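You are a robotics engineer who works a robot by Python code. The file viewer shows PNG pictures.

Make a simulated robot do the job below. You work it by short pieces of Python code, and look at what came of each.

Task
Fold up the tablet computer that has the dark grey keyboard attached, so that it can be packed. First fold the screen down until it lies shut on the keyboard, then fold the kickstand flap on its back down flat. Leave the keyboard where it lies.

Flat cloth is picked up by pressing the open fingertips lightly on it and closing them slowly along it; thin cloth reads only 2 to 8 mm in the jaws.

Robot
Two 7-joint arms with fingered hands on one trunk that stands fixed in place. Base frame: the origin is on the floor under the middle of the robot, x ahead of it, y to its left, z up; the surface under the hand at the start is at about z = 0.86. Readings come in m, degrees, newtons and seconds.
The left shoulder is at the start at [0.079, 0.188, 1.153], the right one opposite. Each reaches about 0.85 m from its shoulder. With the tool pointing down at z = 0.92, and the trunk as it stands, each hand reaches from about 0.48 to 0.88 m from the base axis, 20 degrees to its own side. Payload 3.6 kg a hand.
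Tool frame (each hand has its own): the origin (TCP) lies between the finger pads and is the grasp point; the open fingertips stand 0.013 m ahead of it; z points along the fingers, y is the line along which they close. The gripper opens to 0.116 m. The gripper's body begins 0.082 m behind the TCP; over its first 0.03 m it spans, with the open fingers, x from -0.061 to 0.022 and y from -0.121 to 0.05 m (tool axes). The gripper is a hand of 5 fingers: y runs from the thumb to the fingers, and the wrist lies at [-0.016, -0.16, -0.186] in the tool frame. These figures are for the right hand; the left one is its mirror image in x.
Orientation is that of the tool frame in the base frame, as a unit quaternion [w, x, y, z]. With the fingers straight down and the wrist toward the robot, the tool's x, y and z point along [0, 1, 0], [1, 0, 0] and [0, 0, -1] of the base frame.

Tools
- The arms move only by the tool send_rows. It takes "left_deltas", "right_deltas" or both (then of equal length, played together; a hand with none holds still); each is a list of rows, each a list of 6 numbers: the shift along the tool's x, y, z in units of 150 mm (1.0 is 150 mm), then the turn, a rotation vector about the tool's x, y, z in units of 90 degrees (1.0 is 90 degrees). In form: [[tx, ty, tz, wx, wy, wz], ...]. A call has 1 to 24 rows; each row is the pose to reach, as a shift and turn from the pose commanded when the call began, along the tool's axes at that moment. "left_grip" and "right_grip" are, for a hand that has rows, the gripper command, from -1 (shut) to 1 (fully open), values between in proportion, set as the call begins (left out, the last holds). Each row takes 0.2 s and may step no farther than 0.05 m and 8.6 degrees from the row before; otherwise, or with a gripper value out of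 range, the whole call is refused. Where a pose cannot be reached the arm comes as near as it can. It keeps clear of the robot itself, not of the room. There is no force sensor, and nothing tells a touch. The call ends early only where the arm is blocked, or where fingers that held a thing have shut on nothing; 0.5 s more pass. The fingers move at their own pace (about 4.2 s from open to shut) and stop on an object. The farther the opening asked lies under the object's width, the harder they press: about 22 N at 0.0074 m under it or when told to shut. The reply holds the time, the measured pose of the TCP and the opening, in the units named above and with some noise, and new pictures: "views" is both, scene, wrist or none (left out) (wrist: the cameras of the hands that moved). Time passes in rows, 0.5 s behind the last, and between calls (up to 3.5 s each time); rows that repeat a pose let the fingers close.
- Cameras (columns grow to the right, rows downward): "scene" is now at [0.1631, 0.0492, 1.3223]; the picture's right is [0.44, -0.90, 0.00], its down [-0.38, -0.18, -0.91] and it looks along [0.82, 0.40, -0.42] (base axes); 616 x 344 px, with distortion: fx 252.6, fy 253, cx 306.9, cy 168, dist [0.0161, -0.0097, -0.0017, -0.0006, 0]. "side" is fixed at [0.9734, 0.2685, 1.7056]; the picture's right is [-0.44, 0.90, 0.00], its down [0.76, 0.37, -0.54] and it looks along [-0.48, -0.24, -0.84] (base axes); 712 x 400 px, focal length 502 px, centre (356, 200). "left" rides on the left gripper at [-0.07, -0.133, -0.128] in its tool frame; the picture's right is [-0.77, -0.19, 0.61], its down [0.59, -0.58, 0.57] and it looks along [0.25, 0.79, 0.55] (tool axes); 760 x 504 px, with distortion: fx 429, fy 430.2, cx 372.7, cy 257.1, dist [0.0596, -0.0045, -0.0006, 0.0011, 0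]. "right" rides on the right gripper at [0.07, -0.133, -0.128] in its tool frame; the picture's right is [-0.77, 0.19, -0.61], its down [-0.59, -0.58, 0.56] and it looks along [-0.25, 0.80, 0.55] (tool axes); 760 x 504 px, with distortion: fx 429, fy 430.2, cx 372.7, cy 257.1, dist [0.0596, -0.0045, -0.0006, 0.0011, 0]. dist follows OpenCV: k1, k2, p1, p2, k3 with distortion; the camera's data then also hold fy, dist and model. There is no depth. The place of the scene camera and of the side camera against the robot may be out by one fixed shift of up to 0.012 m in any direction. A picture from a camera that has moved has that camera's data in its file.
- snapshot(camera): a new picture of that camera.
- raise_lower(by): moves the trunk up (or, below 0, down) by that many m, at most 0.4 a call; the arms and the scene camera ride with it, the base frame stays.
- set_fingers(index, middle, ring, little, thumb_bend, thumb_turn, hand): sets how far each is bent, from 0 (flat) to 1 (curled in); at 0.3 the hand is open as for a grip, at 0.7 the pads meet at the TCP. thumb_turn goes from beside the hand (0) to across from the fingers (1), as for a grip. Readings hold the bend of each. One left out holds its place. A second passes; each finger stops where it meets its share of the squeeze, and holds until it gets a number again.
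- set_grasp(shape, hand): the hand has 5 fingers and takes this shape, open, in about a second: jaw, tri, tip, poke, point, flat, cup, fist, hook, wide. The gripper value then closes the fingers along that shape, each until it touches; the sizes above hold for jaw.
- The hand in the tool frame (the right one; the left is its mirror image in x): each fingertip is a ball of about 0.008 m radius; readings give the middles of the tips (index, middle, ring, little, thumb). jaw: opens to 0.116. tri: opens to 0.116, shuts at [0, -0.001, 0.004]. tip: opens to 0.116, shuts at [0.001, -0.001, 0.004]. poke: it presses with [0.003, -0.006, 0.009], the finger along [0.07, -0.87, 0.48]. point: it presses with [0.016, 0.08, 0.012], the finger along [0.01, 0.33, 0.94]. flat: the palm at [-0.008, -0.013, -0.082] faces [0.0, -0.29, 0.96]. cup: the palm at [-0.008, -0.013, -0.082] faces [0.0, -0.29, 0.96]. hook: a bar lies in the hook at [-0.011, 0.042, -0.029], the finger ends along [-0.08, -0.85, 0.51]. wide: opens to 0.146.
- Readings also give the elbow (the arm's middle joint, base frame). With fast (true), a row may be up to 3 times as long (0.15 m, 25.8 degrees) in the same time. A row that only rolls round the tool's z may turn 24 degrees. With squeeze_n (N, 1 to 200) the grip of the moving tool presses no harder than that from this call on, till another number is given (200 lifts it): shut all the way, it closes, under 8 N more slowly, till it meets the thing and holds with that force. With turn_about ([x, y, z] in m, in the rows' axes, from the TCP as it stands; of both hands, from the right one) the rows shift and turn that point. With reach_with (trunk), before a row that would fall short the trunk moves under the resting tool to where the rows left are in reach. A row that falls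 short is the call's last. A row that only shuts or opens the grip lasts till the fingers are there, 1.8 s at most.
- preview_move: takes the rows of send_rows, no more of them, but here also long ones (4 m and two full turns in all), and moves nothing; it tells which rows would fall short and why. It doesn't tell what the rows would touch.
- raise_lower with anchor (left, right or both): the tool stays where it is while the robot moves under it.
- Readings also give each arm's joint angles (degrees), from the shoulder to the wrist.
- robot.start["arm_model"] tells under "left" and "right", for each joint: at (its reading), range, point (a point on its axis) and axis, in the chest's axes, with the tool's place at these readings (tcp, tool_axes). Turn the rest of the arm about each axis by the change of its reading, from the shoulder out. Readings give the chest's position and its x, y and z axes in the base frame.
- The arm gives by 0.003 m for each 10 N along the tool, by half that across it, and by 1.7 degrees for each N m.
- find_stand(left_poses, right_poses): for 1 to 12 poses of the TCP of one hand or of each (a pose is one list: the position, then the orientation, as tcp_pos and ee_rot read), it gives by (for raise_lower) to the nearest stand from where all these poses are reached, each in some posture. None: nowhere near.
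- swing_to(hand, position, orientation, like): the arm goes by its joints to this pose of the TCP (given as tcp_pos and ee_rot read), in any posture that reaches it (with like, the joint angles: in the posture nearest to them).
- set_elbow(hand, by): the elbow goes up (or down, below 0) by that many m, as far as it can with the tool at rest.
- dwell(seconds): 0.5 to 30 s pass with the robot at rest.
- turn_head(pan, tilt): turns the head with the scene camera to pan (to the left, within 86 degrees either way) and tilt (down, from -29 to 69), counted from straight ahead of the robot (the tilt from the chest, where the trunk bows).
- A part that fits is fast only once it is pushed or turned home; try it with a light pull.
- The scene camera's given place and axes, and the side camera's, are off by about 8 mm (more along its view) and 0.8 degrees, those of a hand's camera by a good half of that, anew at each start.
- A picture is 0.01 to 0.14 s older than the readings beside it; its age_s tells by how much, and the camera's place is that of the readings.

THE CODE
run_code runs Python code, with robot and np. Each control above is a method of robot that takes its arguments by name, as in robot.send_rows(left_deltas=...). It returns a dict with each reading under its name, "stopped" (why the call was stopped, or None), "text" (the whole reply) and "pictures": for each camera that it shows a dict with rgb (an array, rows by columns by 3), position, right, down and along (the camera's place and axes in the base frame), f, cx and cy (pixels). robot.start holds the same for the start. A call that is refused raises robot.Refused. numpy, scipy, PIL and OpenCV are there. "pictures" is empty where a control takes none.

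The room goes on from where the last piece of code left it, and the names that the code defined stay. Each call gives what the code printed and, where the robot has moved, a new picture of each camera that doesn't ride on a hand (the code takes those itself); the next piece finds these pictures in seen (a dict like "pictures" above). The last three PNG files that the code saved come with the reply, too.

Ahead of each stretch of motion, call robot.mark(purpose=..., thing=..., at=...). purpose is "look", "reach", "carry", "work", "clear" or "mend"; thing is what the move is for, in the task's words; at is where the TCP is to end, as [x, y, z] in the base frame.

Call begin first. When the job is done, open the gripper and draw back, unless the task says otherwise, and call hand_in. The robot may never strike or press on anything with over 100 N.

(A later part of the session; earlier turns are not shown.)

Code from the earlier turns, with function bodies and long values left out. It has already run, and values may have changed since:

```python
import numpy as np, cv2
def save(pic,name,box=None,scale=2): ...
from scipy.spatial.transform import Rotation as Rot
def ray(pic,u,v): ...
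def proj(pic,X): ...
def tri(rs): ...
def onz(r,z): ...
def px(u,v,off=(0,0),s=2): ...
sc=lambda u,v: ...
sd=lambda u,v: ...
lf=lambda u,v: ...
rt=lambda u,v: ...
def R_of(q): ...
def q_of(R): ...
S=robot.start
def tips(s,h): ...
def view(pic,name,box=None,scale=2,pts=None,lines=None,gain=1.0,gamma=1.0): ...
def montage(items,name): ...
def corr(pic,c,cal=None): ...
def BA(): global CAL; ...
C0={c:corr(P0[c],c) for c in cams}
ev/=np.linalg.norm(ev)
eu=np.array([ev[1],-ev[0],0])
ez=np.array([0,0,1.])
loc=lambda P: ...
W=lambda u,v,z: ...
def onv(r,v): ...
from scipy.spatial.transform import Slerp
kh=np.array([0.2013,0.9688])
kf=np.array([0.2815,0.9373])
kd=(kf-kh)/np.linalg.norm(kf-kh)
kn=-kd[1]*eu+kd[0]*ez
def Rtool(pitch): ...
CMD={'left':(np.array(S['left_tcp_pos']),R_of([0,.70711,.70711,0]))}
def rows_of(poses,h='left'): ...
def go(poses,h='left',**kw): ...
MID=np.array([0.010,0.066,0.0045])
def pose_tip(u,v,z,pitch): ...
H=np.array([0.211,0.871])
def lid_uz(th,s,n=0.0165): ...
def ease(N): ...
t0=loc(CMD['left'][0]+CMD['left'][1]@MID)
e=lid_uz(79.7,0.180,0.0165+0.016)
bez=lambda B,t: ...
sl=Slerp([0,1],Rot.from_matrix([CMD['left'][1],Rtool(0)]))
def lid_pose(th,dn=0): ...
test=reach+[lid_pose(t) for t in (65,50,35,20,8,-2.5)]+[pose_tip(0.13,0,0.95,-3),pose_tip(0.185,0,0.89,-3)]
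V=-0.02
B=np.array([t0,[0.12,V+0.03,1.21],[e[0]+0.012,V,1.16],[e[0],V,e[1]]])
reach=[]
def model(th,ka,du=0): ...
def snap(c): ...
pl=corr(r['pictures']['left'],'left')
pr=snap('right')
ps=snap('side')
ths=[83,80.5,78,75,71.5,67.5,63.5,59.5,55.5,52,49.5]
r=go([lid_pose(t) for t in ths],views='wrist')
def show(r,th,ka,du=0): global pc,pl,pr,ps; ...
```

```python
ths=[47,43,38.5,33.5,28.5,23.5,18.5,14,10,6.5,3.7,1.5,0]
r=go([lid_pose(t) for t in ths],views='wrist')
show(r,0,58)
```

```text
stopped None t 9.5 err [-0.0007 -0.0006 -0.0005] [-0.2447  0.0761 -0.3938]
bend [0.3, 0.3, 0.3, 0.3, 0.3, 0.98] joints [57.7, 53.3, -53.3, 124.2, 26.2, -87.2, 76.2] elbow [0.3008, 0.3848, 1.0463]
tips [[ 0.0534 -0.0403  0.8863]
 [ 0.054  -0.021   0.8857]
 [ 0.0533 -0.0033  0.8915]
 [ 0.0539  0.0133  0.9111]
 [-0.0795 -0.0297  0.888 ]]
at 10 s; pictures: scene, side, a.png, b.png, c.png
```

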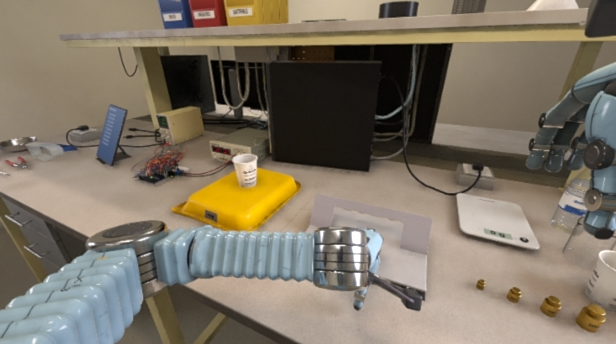

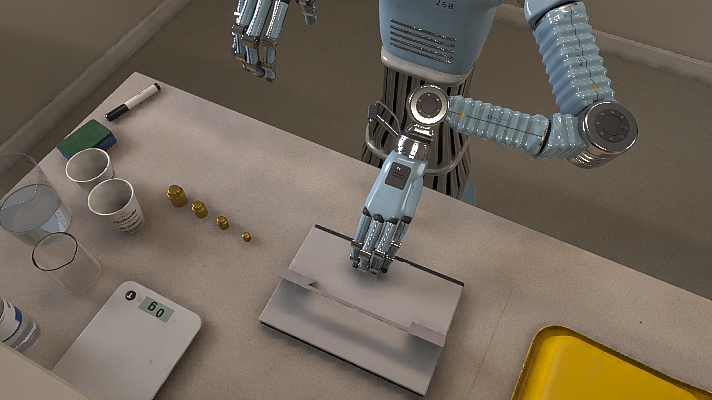

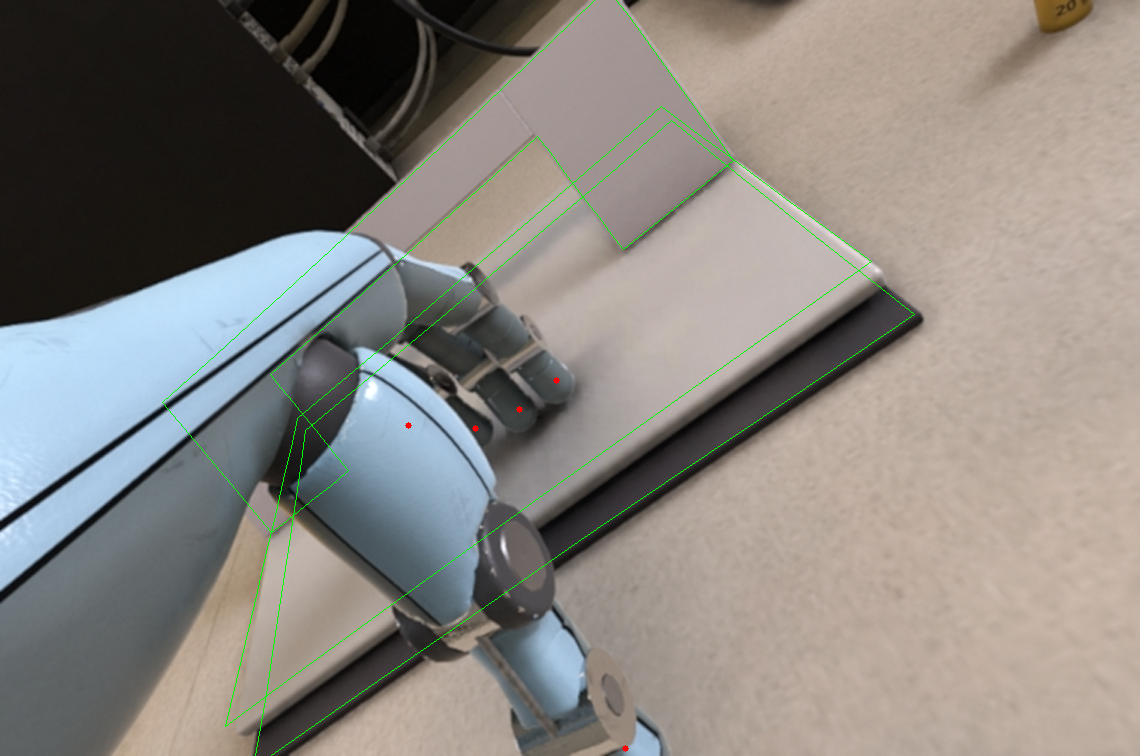

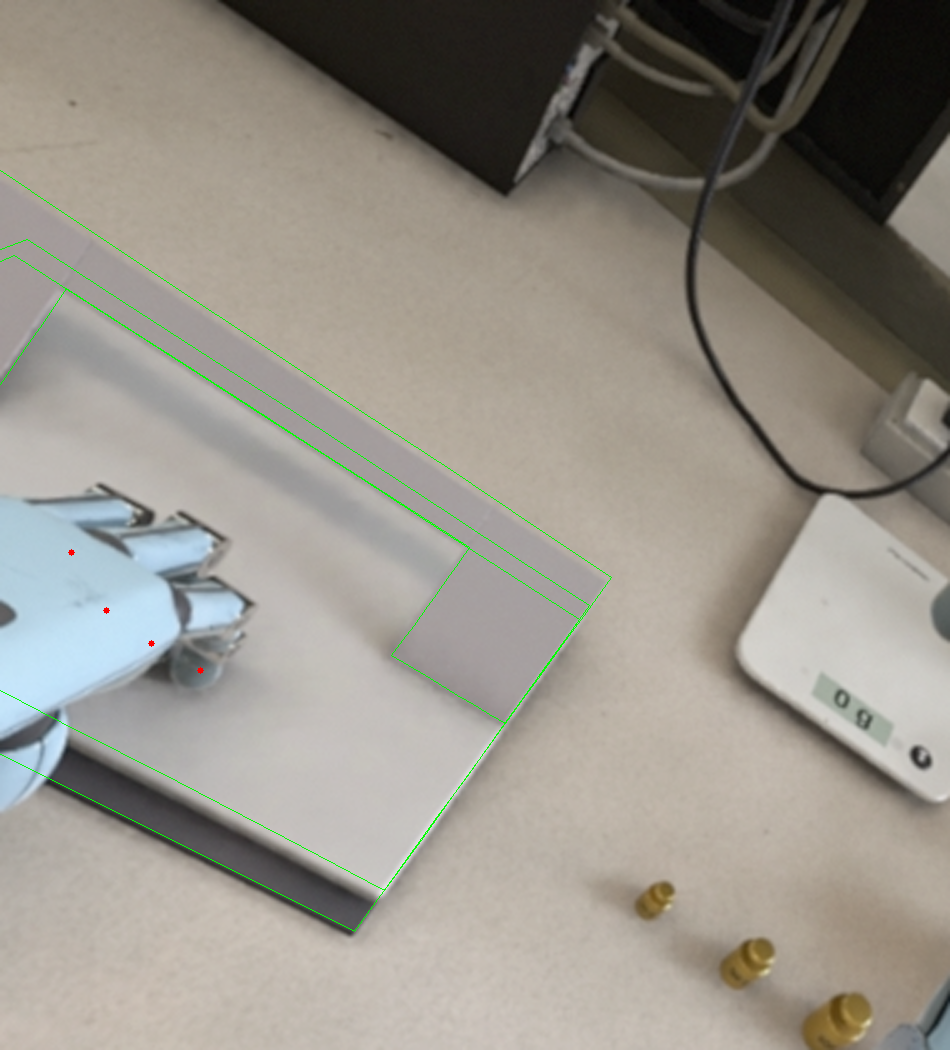

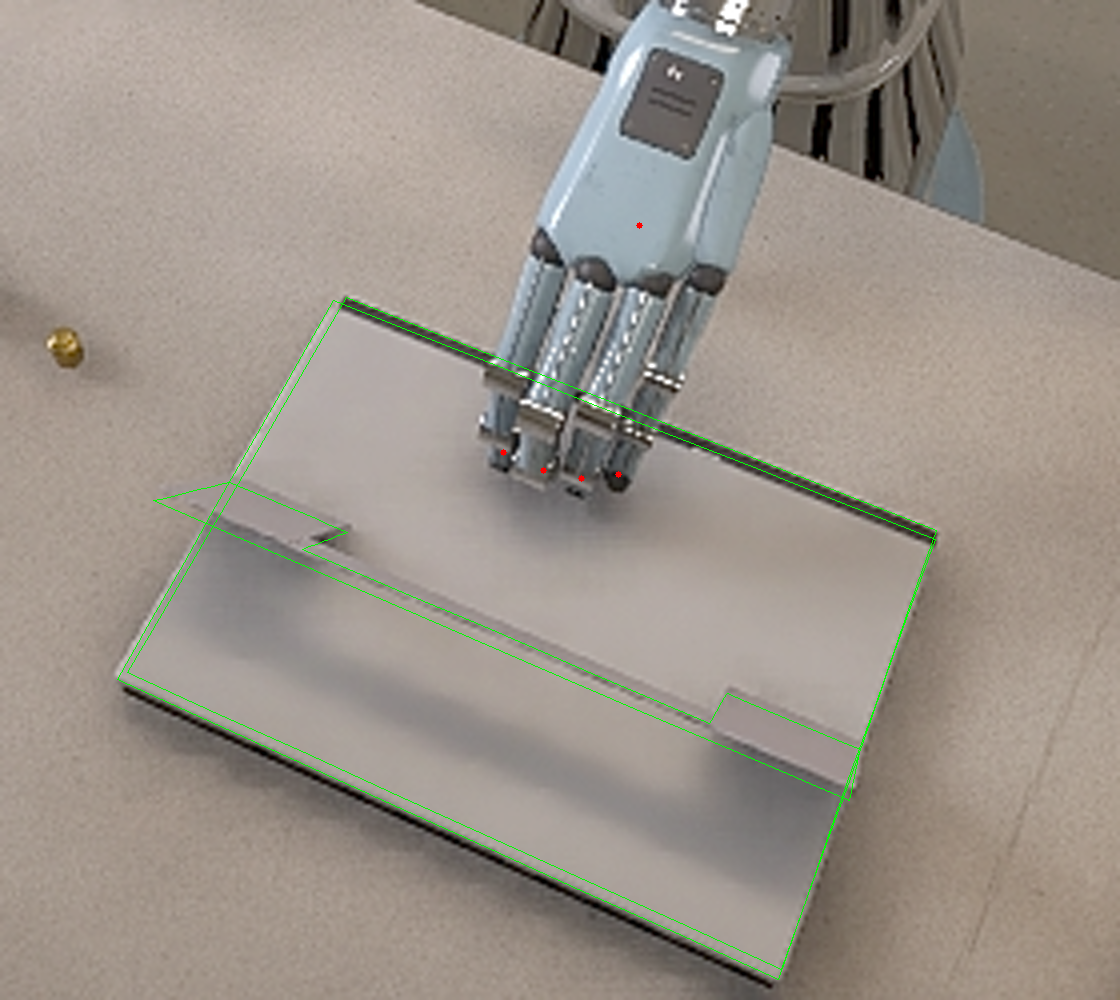

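```python
view(pl,'a.png',(440,70,660,260),5,gamma=.7)
view(pl,'b.png',(280,190,440,380),5,gamma=.7)
view(pr,'c.png',(100,260,240,390),7,gamma=.7)
pl1,pr1,ps1,r1=pl,pr,ps,r
```

```text
at 10 s; pictures: a.png, b.png, c.png
```

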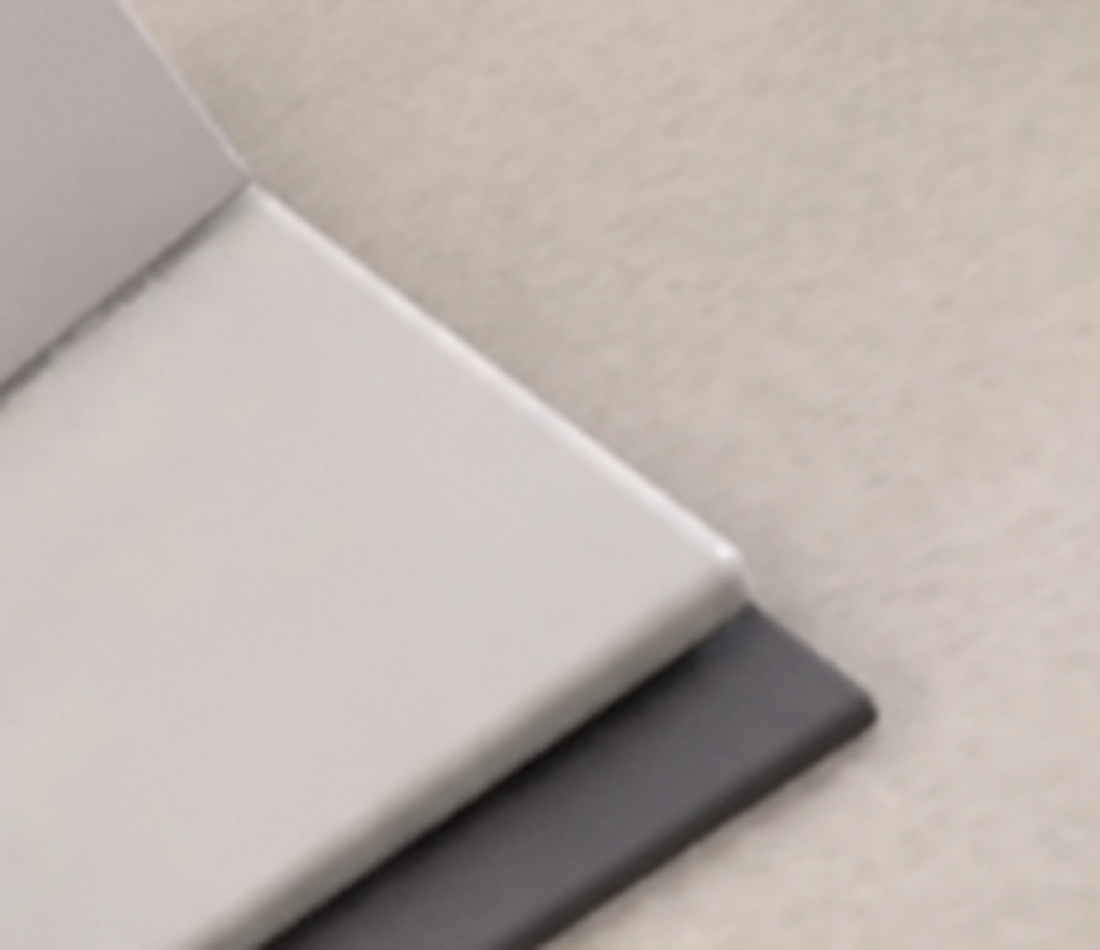

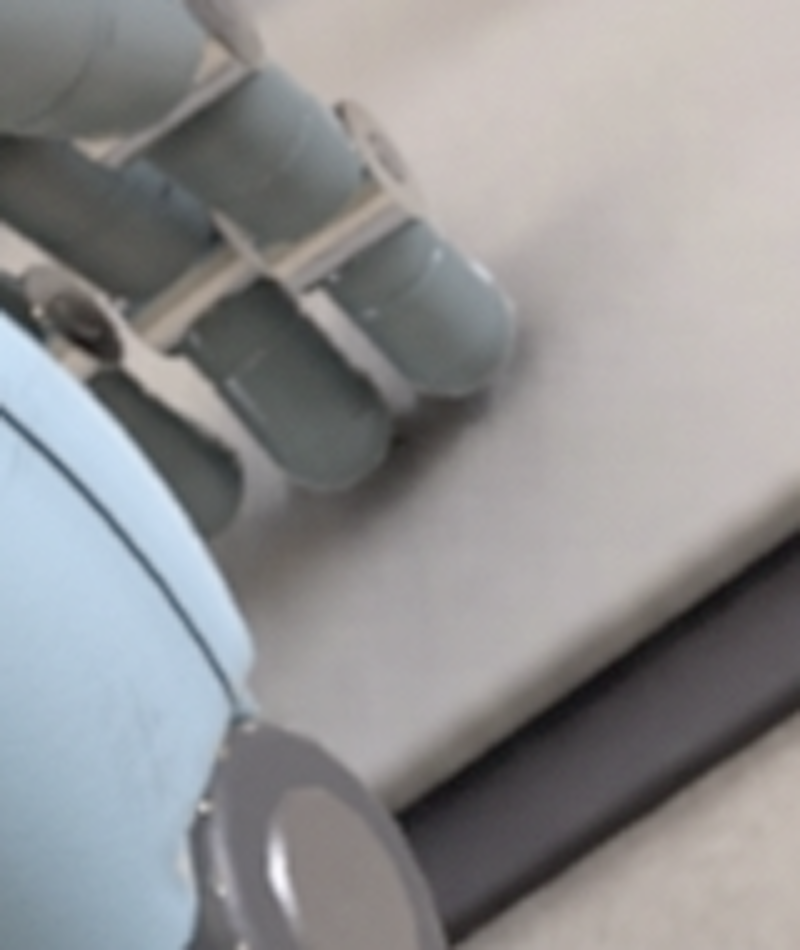

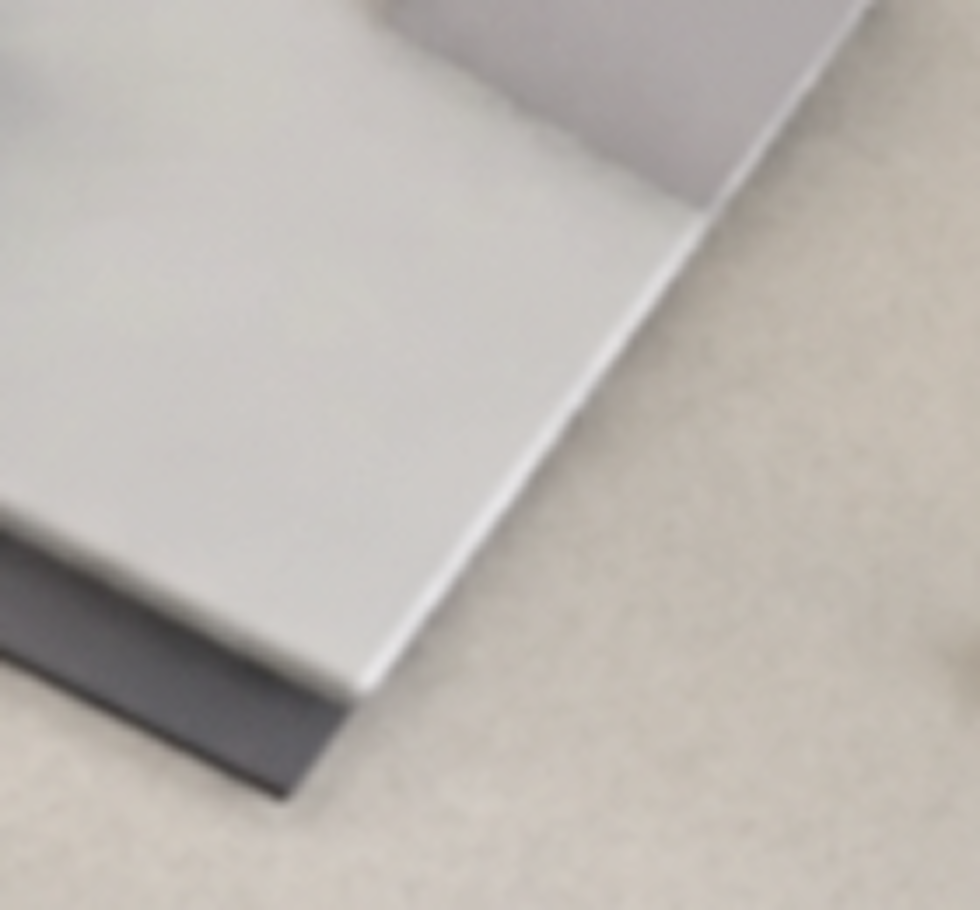

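```python
print(loc(onv(ray(pl,*px(728,555,(440,70),5)),-0.145)),loc(onv(ray(pl,*px(750,602,(440,70),5)),-0.146)),loc(onv(ray(pl,*px(868,697,(440,70),5)),-0.146)))
r=go([lid_pose(t) for t in (-0.8,-1.5)],views='wrist')
pl=corr(r['pictures']['left'],'left');pr=snap('right');ps=snap('side')
view(pl,'a.png',(440,70,660,260),5,gamma=.7)
view(pl,'b.png',(280,190,440,380),5,gamma=.7)
view(pr,'c.png',(100,260,240,390),7,gamma=.7)
```

```text
[ 0.0076 -0.145   0.8786] [ 0.0115 -0.146   0.8687] [-0.0045 -0.146   0.8673]
stopped None t 10.2 err [-0.0006  0.0002  0.0032] [-0.0794 -0.0827 -0.2317]
bend [0.3, 0.3, 0.3, 0.3, 0.3, 0.98] joints [57.4, 53.1, -53.5, 124.1, 25.4, -87.1, 76.3] elbow [0.2992, 0.3854, 1.0446]
tips [[ 0.0536 -0.0393  0.8861]
 [ 0.054  -0.0201  0.8874]
 [ 0.0533 -0.0023  0.8914]
 [ 0.0539  0.0143  0.911 ]
 [-0.0794 -0.029   0.8874]]
at 10 s; pictures: scene, side, a.png, b.png, c.png
```

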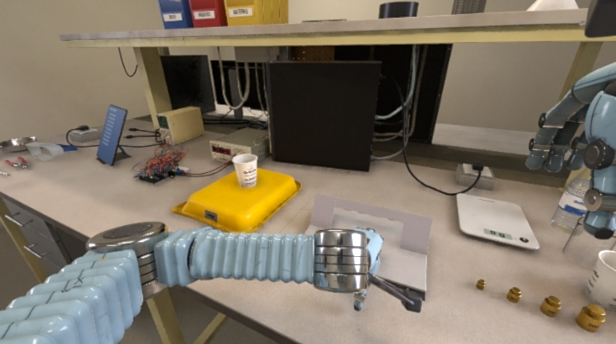

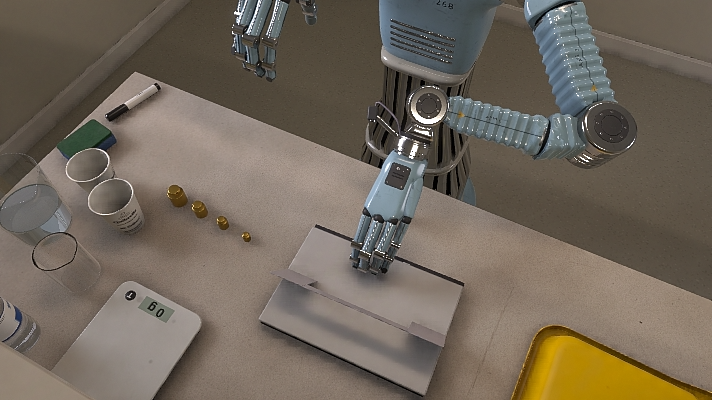

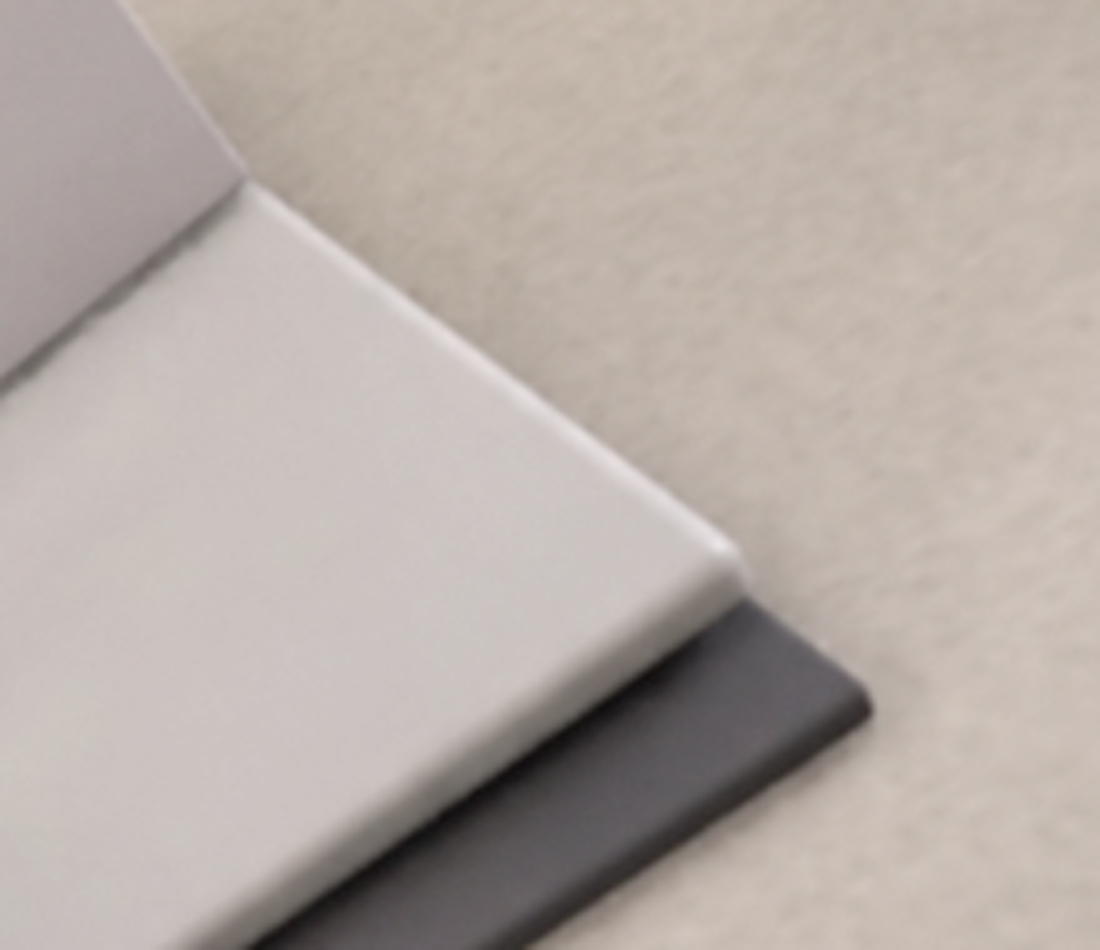

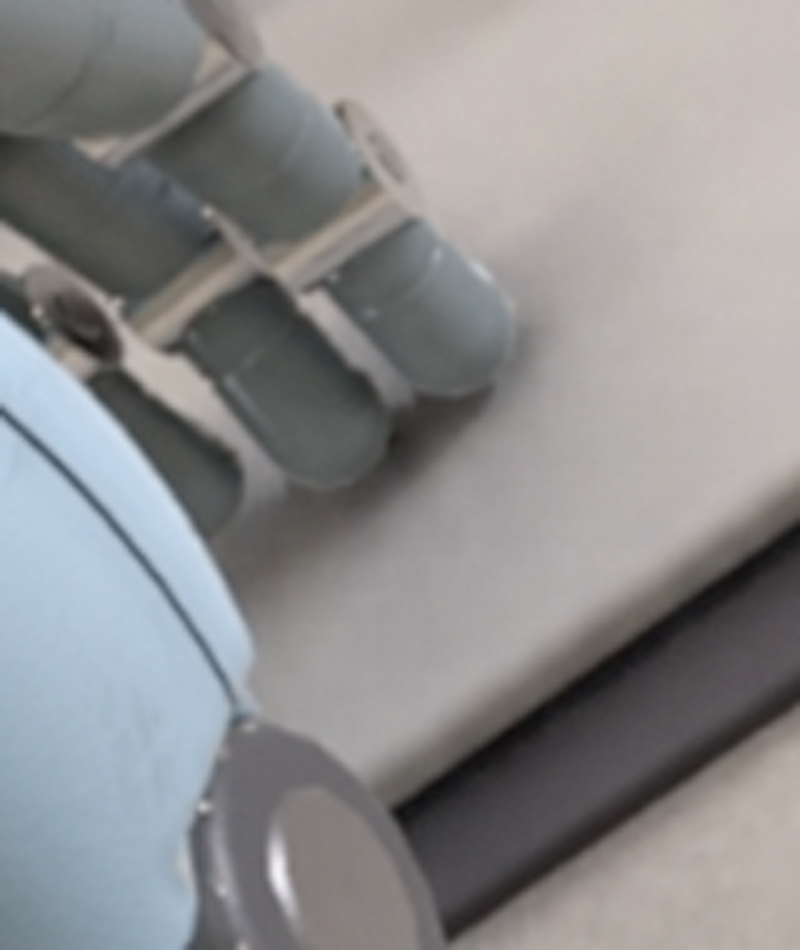

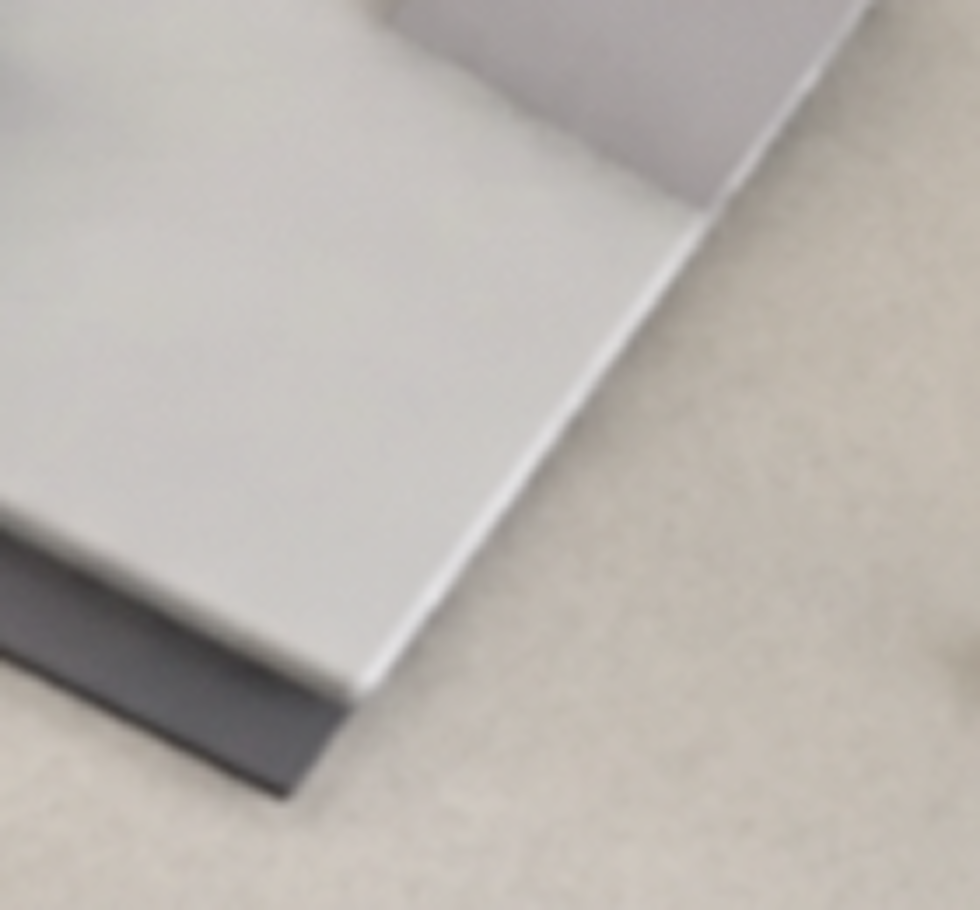

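```python
pc=snap('scene')
view(pl,'a.png',(300,0,520,190),5,gamma=.8)
montage([(pr,(150,180,270,310),6),(ps,(260,255,340,315),9)],'b.png')
view(pc,'c.png',(300,180,450,270),8,gamma=.9)
```

```text
at 10 s; pictures: a.png, b.png, c.png
```

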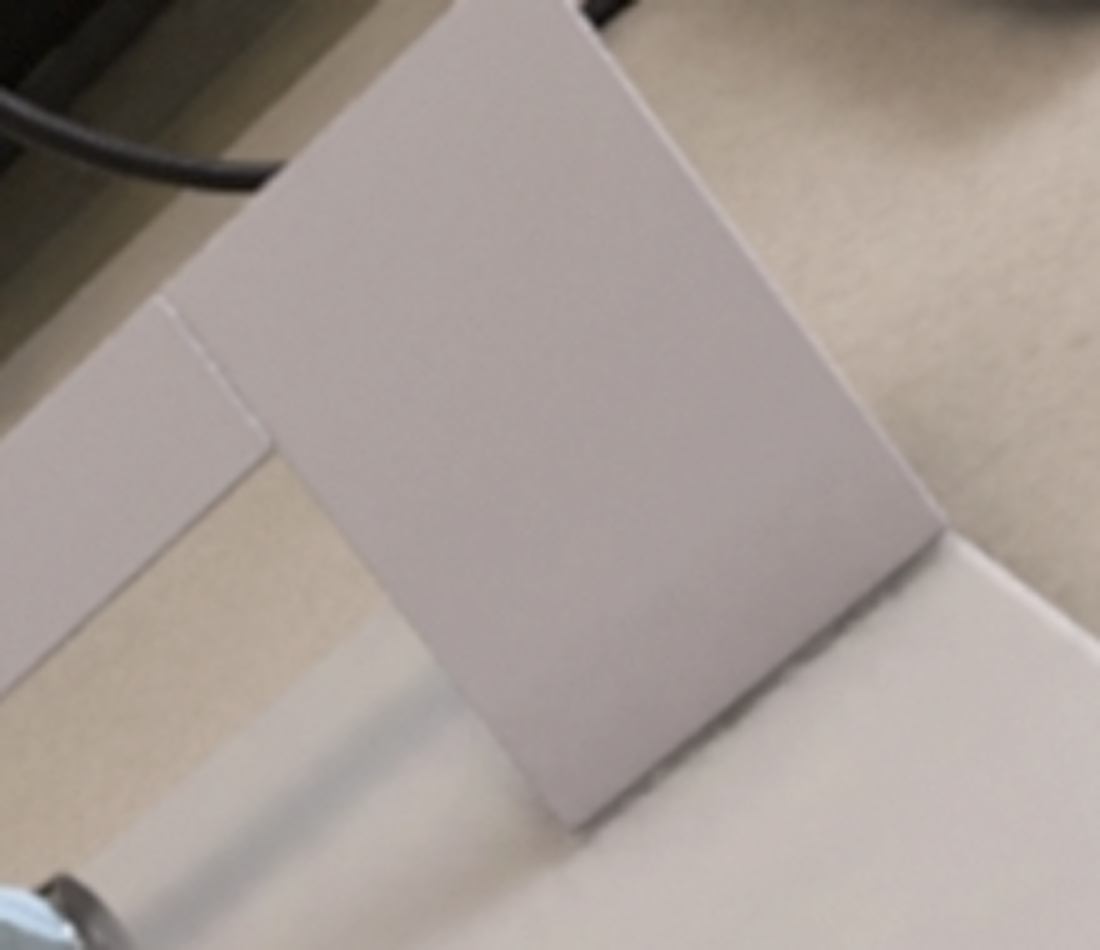

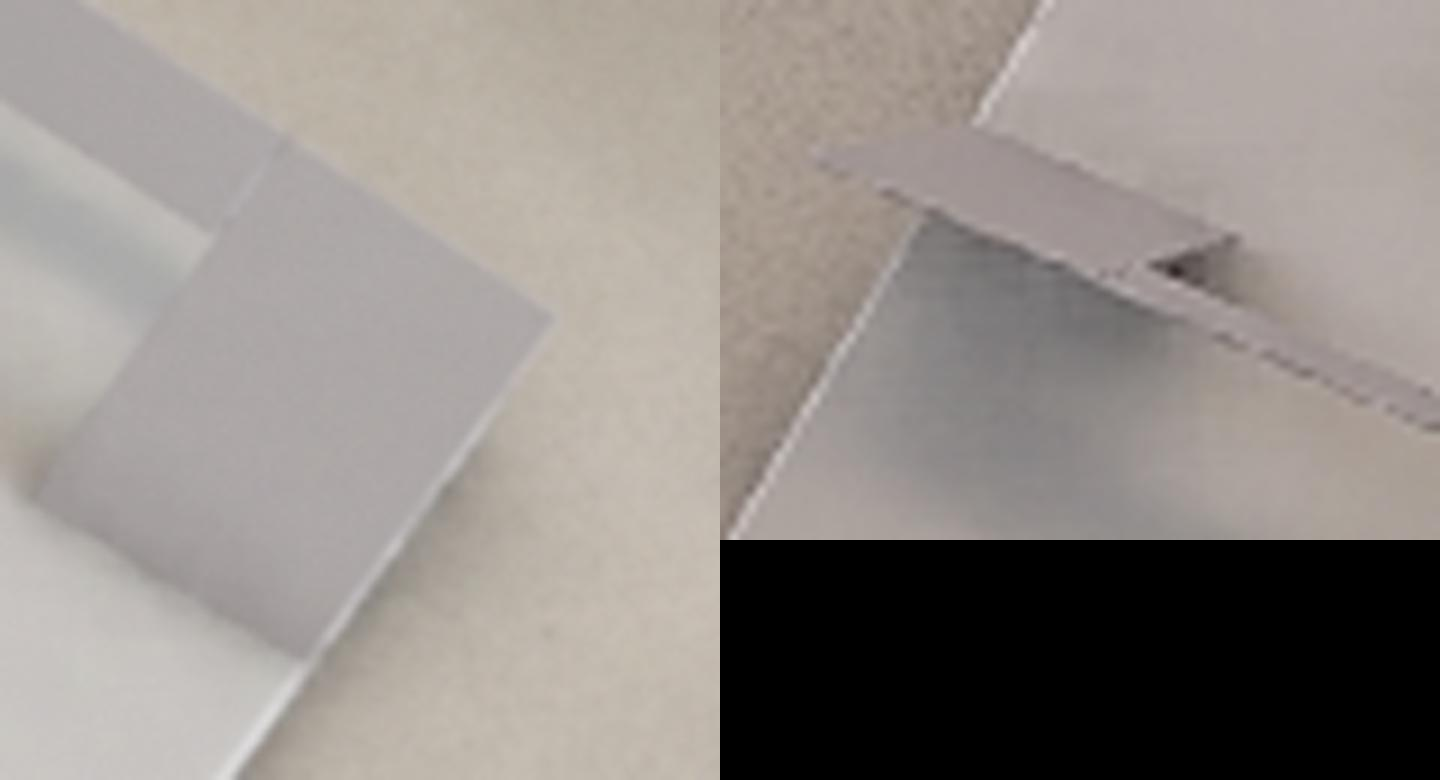

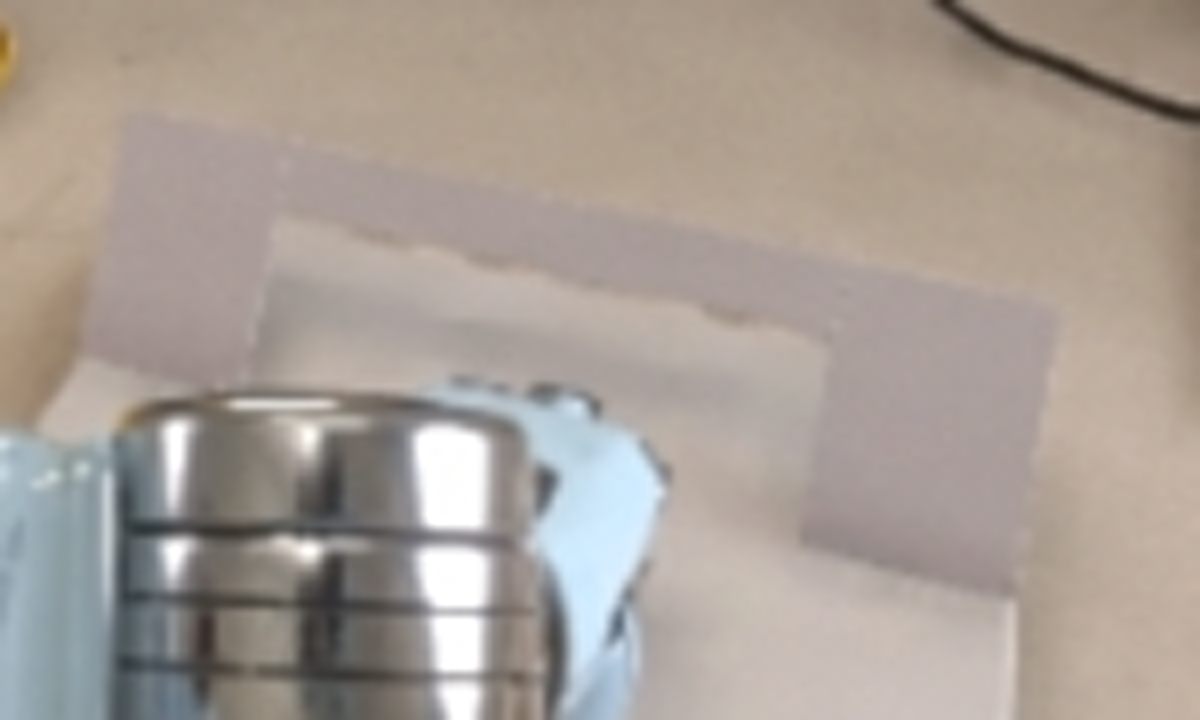

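```python
L_=lambda u,v:ray(pl,*px(u,v,(300,0),5));R_=lambda u,v:ray(pr,*px(u,v,(150,180),6));S_=lambda u,v:ray(ps,*px(u-720,v,(260,255),9))
for n,rs in dict(hin=[L_(573,828),R_(35,497),S_(1238,233)],hout=[L_(946,526),R_(315,660),S_(970,124)],inner=[L_(275,445),R_(215,236),S_(1145,263)],end=[L_(160,296),R_(290,137),S_(1097,279)]).items():
    Xk,er=tri(rs);print(n,loc(Xk),np.array(er))
```

```text
hin [ 0.1097 -0.0877  0.8818] [0.0007 0.0003 0.0004]
hout [ 0.1107 -0.146   0.8813] [0.0013 0.0009 0.0005]
inner [ 0.141  -0.0867  0.935 ] [0.0006 0.0002 0.0004]
end [ 0.154  -0.0871  0.9549] [0.0013 0.0004 0.001 ]
at 10 s; pictures: none, as the robot has not moved
```

```python
K0=np.array([0.1102,0.881]);VK=0.005
def k_uz(ka,l,n=0.008):
    a=np.radians(ka);return K0+l*np.array([np.cos(a),np.sin(a)])+n*np.array([-np.sin(a),np.cos(a)])
def k_pose(ka):
    f=(59-ka)/58;uz=k_uz(ka,0.080-0.008*f);return pose_tip(uz[0],VK,uz[1],-4*np.clip(f,0,1))
t0=loc(CMD['left'][0]+CMD['left'][1]@MID)
pe=k_pose(70);e3=loc(pe[0]+pe[1]@MID)
B=np.array([t0,[t0[0]+0.004,t0[1]+0.005,0.925],[e3[0]-0.04,VK,e3[2]+0.010],e3])
reach2=[pose_tip(*bez(B,t),0) for t in (0.07,0.22,0.42,0.62,0.8,0.92,1.0)]
print(np.array([loc(p+R@MID) for p,R in reach2]))
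robot.mark(purpose='reach',thing='kickstand flap',at=[float(a) for a in reach2[-1][0]])
r=go(reach2)
if r['stopped'] is None:
    robot.mark(purpose='work',thing='kickstand flap',at=[float(a) for a in k_pose(0)[0]])
    r=go([k_pose(k) for k in (65,60,54,47,40,34)],views='wrist')
    show(r,-0.4,34)
```

```text
[[ 0.0556 -0.0187  0.8922]
 [ 0.0609 -0.0149  0.9108]
 [ 0.0728 -0.0084  0.9334]
 [ 0.0895 -0.0017  0.951 ]
 [ 0.1077  0.0029  0.9602]
 [ 0.1211  0.0046  0.9617]
 [ 0.1306  0.005   0.9603]]
stopped None t 12.0 err [0.0001 0.0021 0.0004] [-0.0827  0.0794 -0.3938]
bend [0.3, 0.3, 0.3, 0.3, 0.3, 0.98] joints [67.0, 55.3, -47.5, 109.5, 39.0, -81.3, 64.0] elbow [0.3197, 0.3824, 1.0922]
tips [[ 0.1306 -0.0126  0.96  ]
 [ 0.13    0.0065  0.9605]
 [ 0.1305  0.0244  0.9653]
 [ 0.1311  0.0409  0.9849]
 [-0.0023 -0.002   0.9617]]
stopped None t 13.6 err [-0.0022  0.0003  0.0026] [ 0.0441 -0.4257  0.0126]
bend [0.31, 0.3, 0.3, 0.3, 0.3, 0.98] joints [67.4, 51.0, -49.2, 98.6, 37.7, -75.9, 59.9] elbow [0.3307, 0.3628, 1.0843]
tips [[ 0.1656 -0.0138  0.9334]
 [ 0.1662  0.0053  0.9334]
 [ 0.1666  0.0232  0.9382]
 [ 0.1676  0.0397  0.9579]
 [ 0.034  -0.0041  0.9374]]
at 14 s; pictures: scene, side, a.png, b.png, c.png
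```

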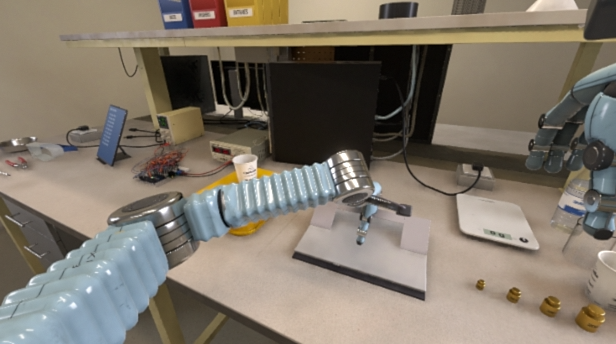

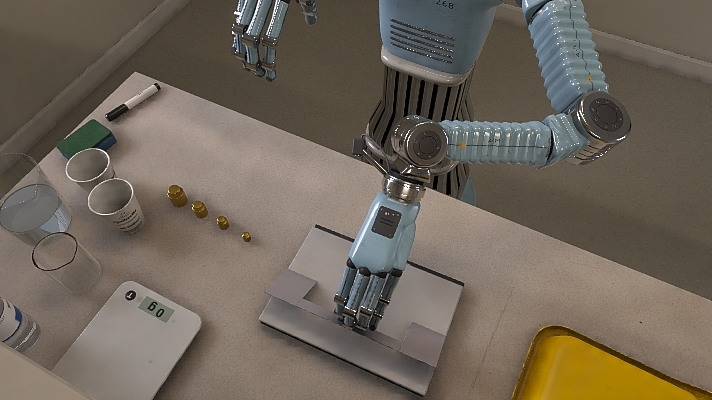

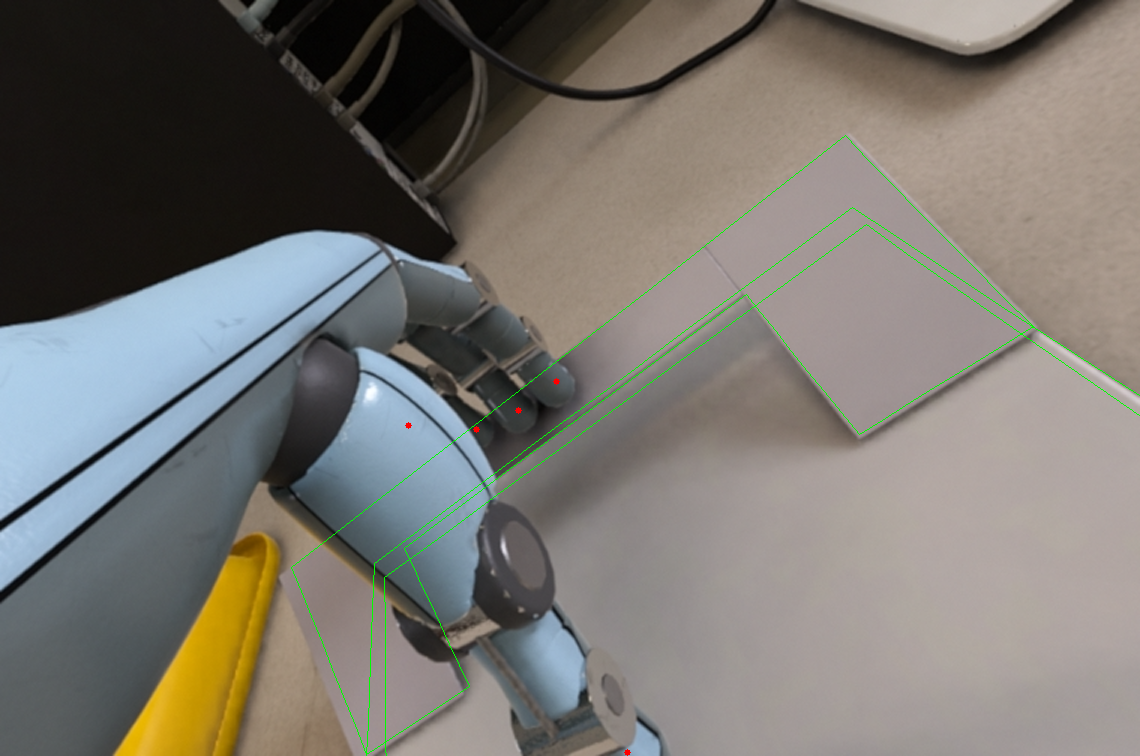

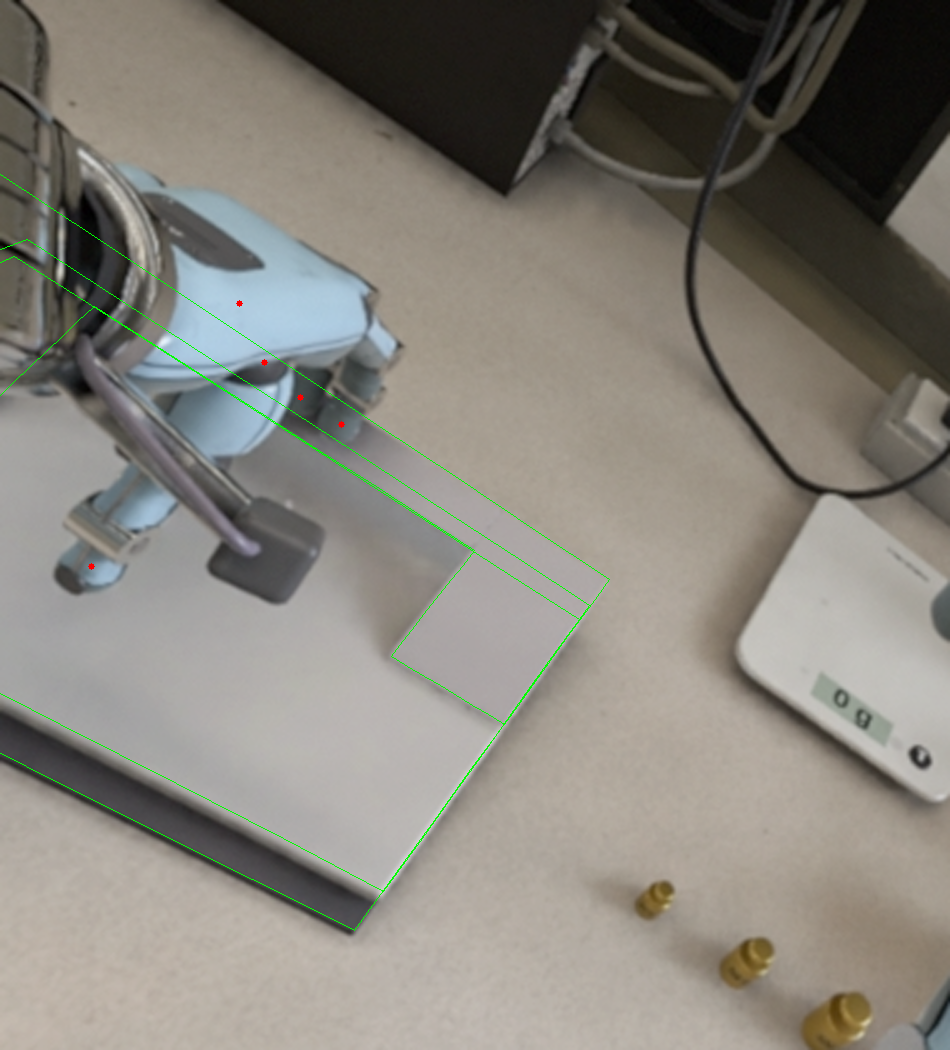

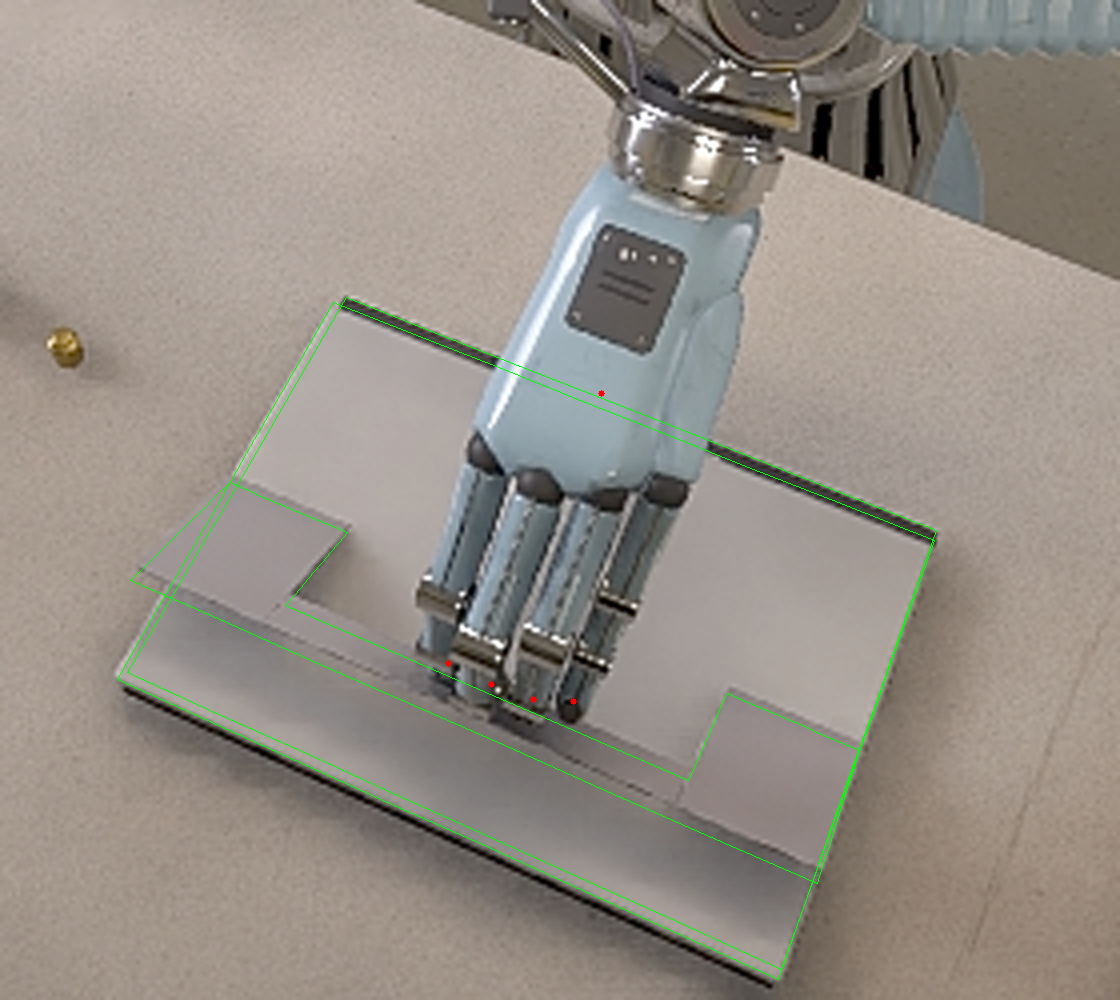

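```python
def k_pose(ka):
    f=(59-ka)/58;uz=k_uz(ka,0.0765-0.003*(34-ka)/34);return pose_tip(uz[0],VK,uz[1],-4*np.clip(f,0,1))
r=go([k_pose(k) for k in (30,24,17.5,11.5,6,2,-1,-3)],views='wrist')
show(r,-0.4,1)
view(pl,'a.png',(280,150,760,450),3,gamma=.8)
```

```text
stopped None t 15.8 err [ 0.0001 -0.0013  0.0076] [ 0.1871 -1.3223 -0.0744]
bend [0.3, 0.3, 0.3, 0.3, 0.3, 0.98] joints [66.6, 48.0, -51.9, 91.5, 36.5, -70.7, 58.5] elbow [0.3324, 0.3492, 1.0691]
tips [[ 0.1842 -0.015   0.8944]
 [ 0.1832  0.0035  0.8942]
 [ 0.1838  0.0214  0.899 ]
 [ 0.1852  0.0379  0.9187]
 [ 0.0511 -0.0057  0.9013]]
at 16 s; pictures: scene, side, b.png, c.png, a.png
```

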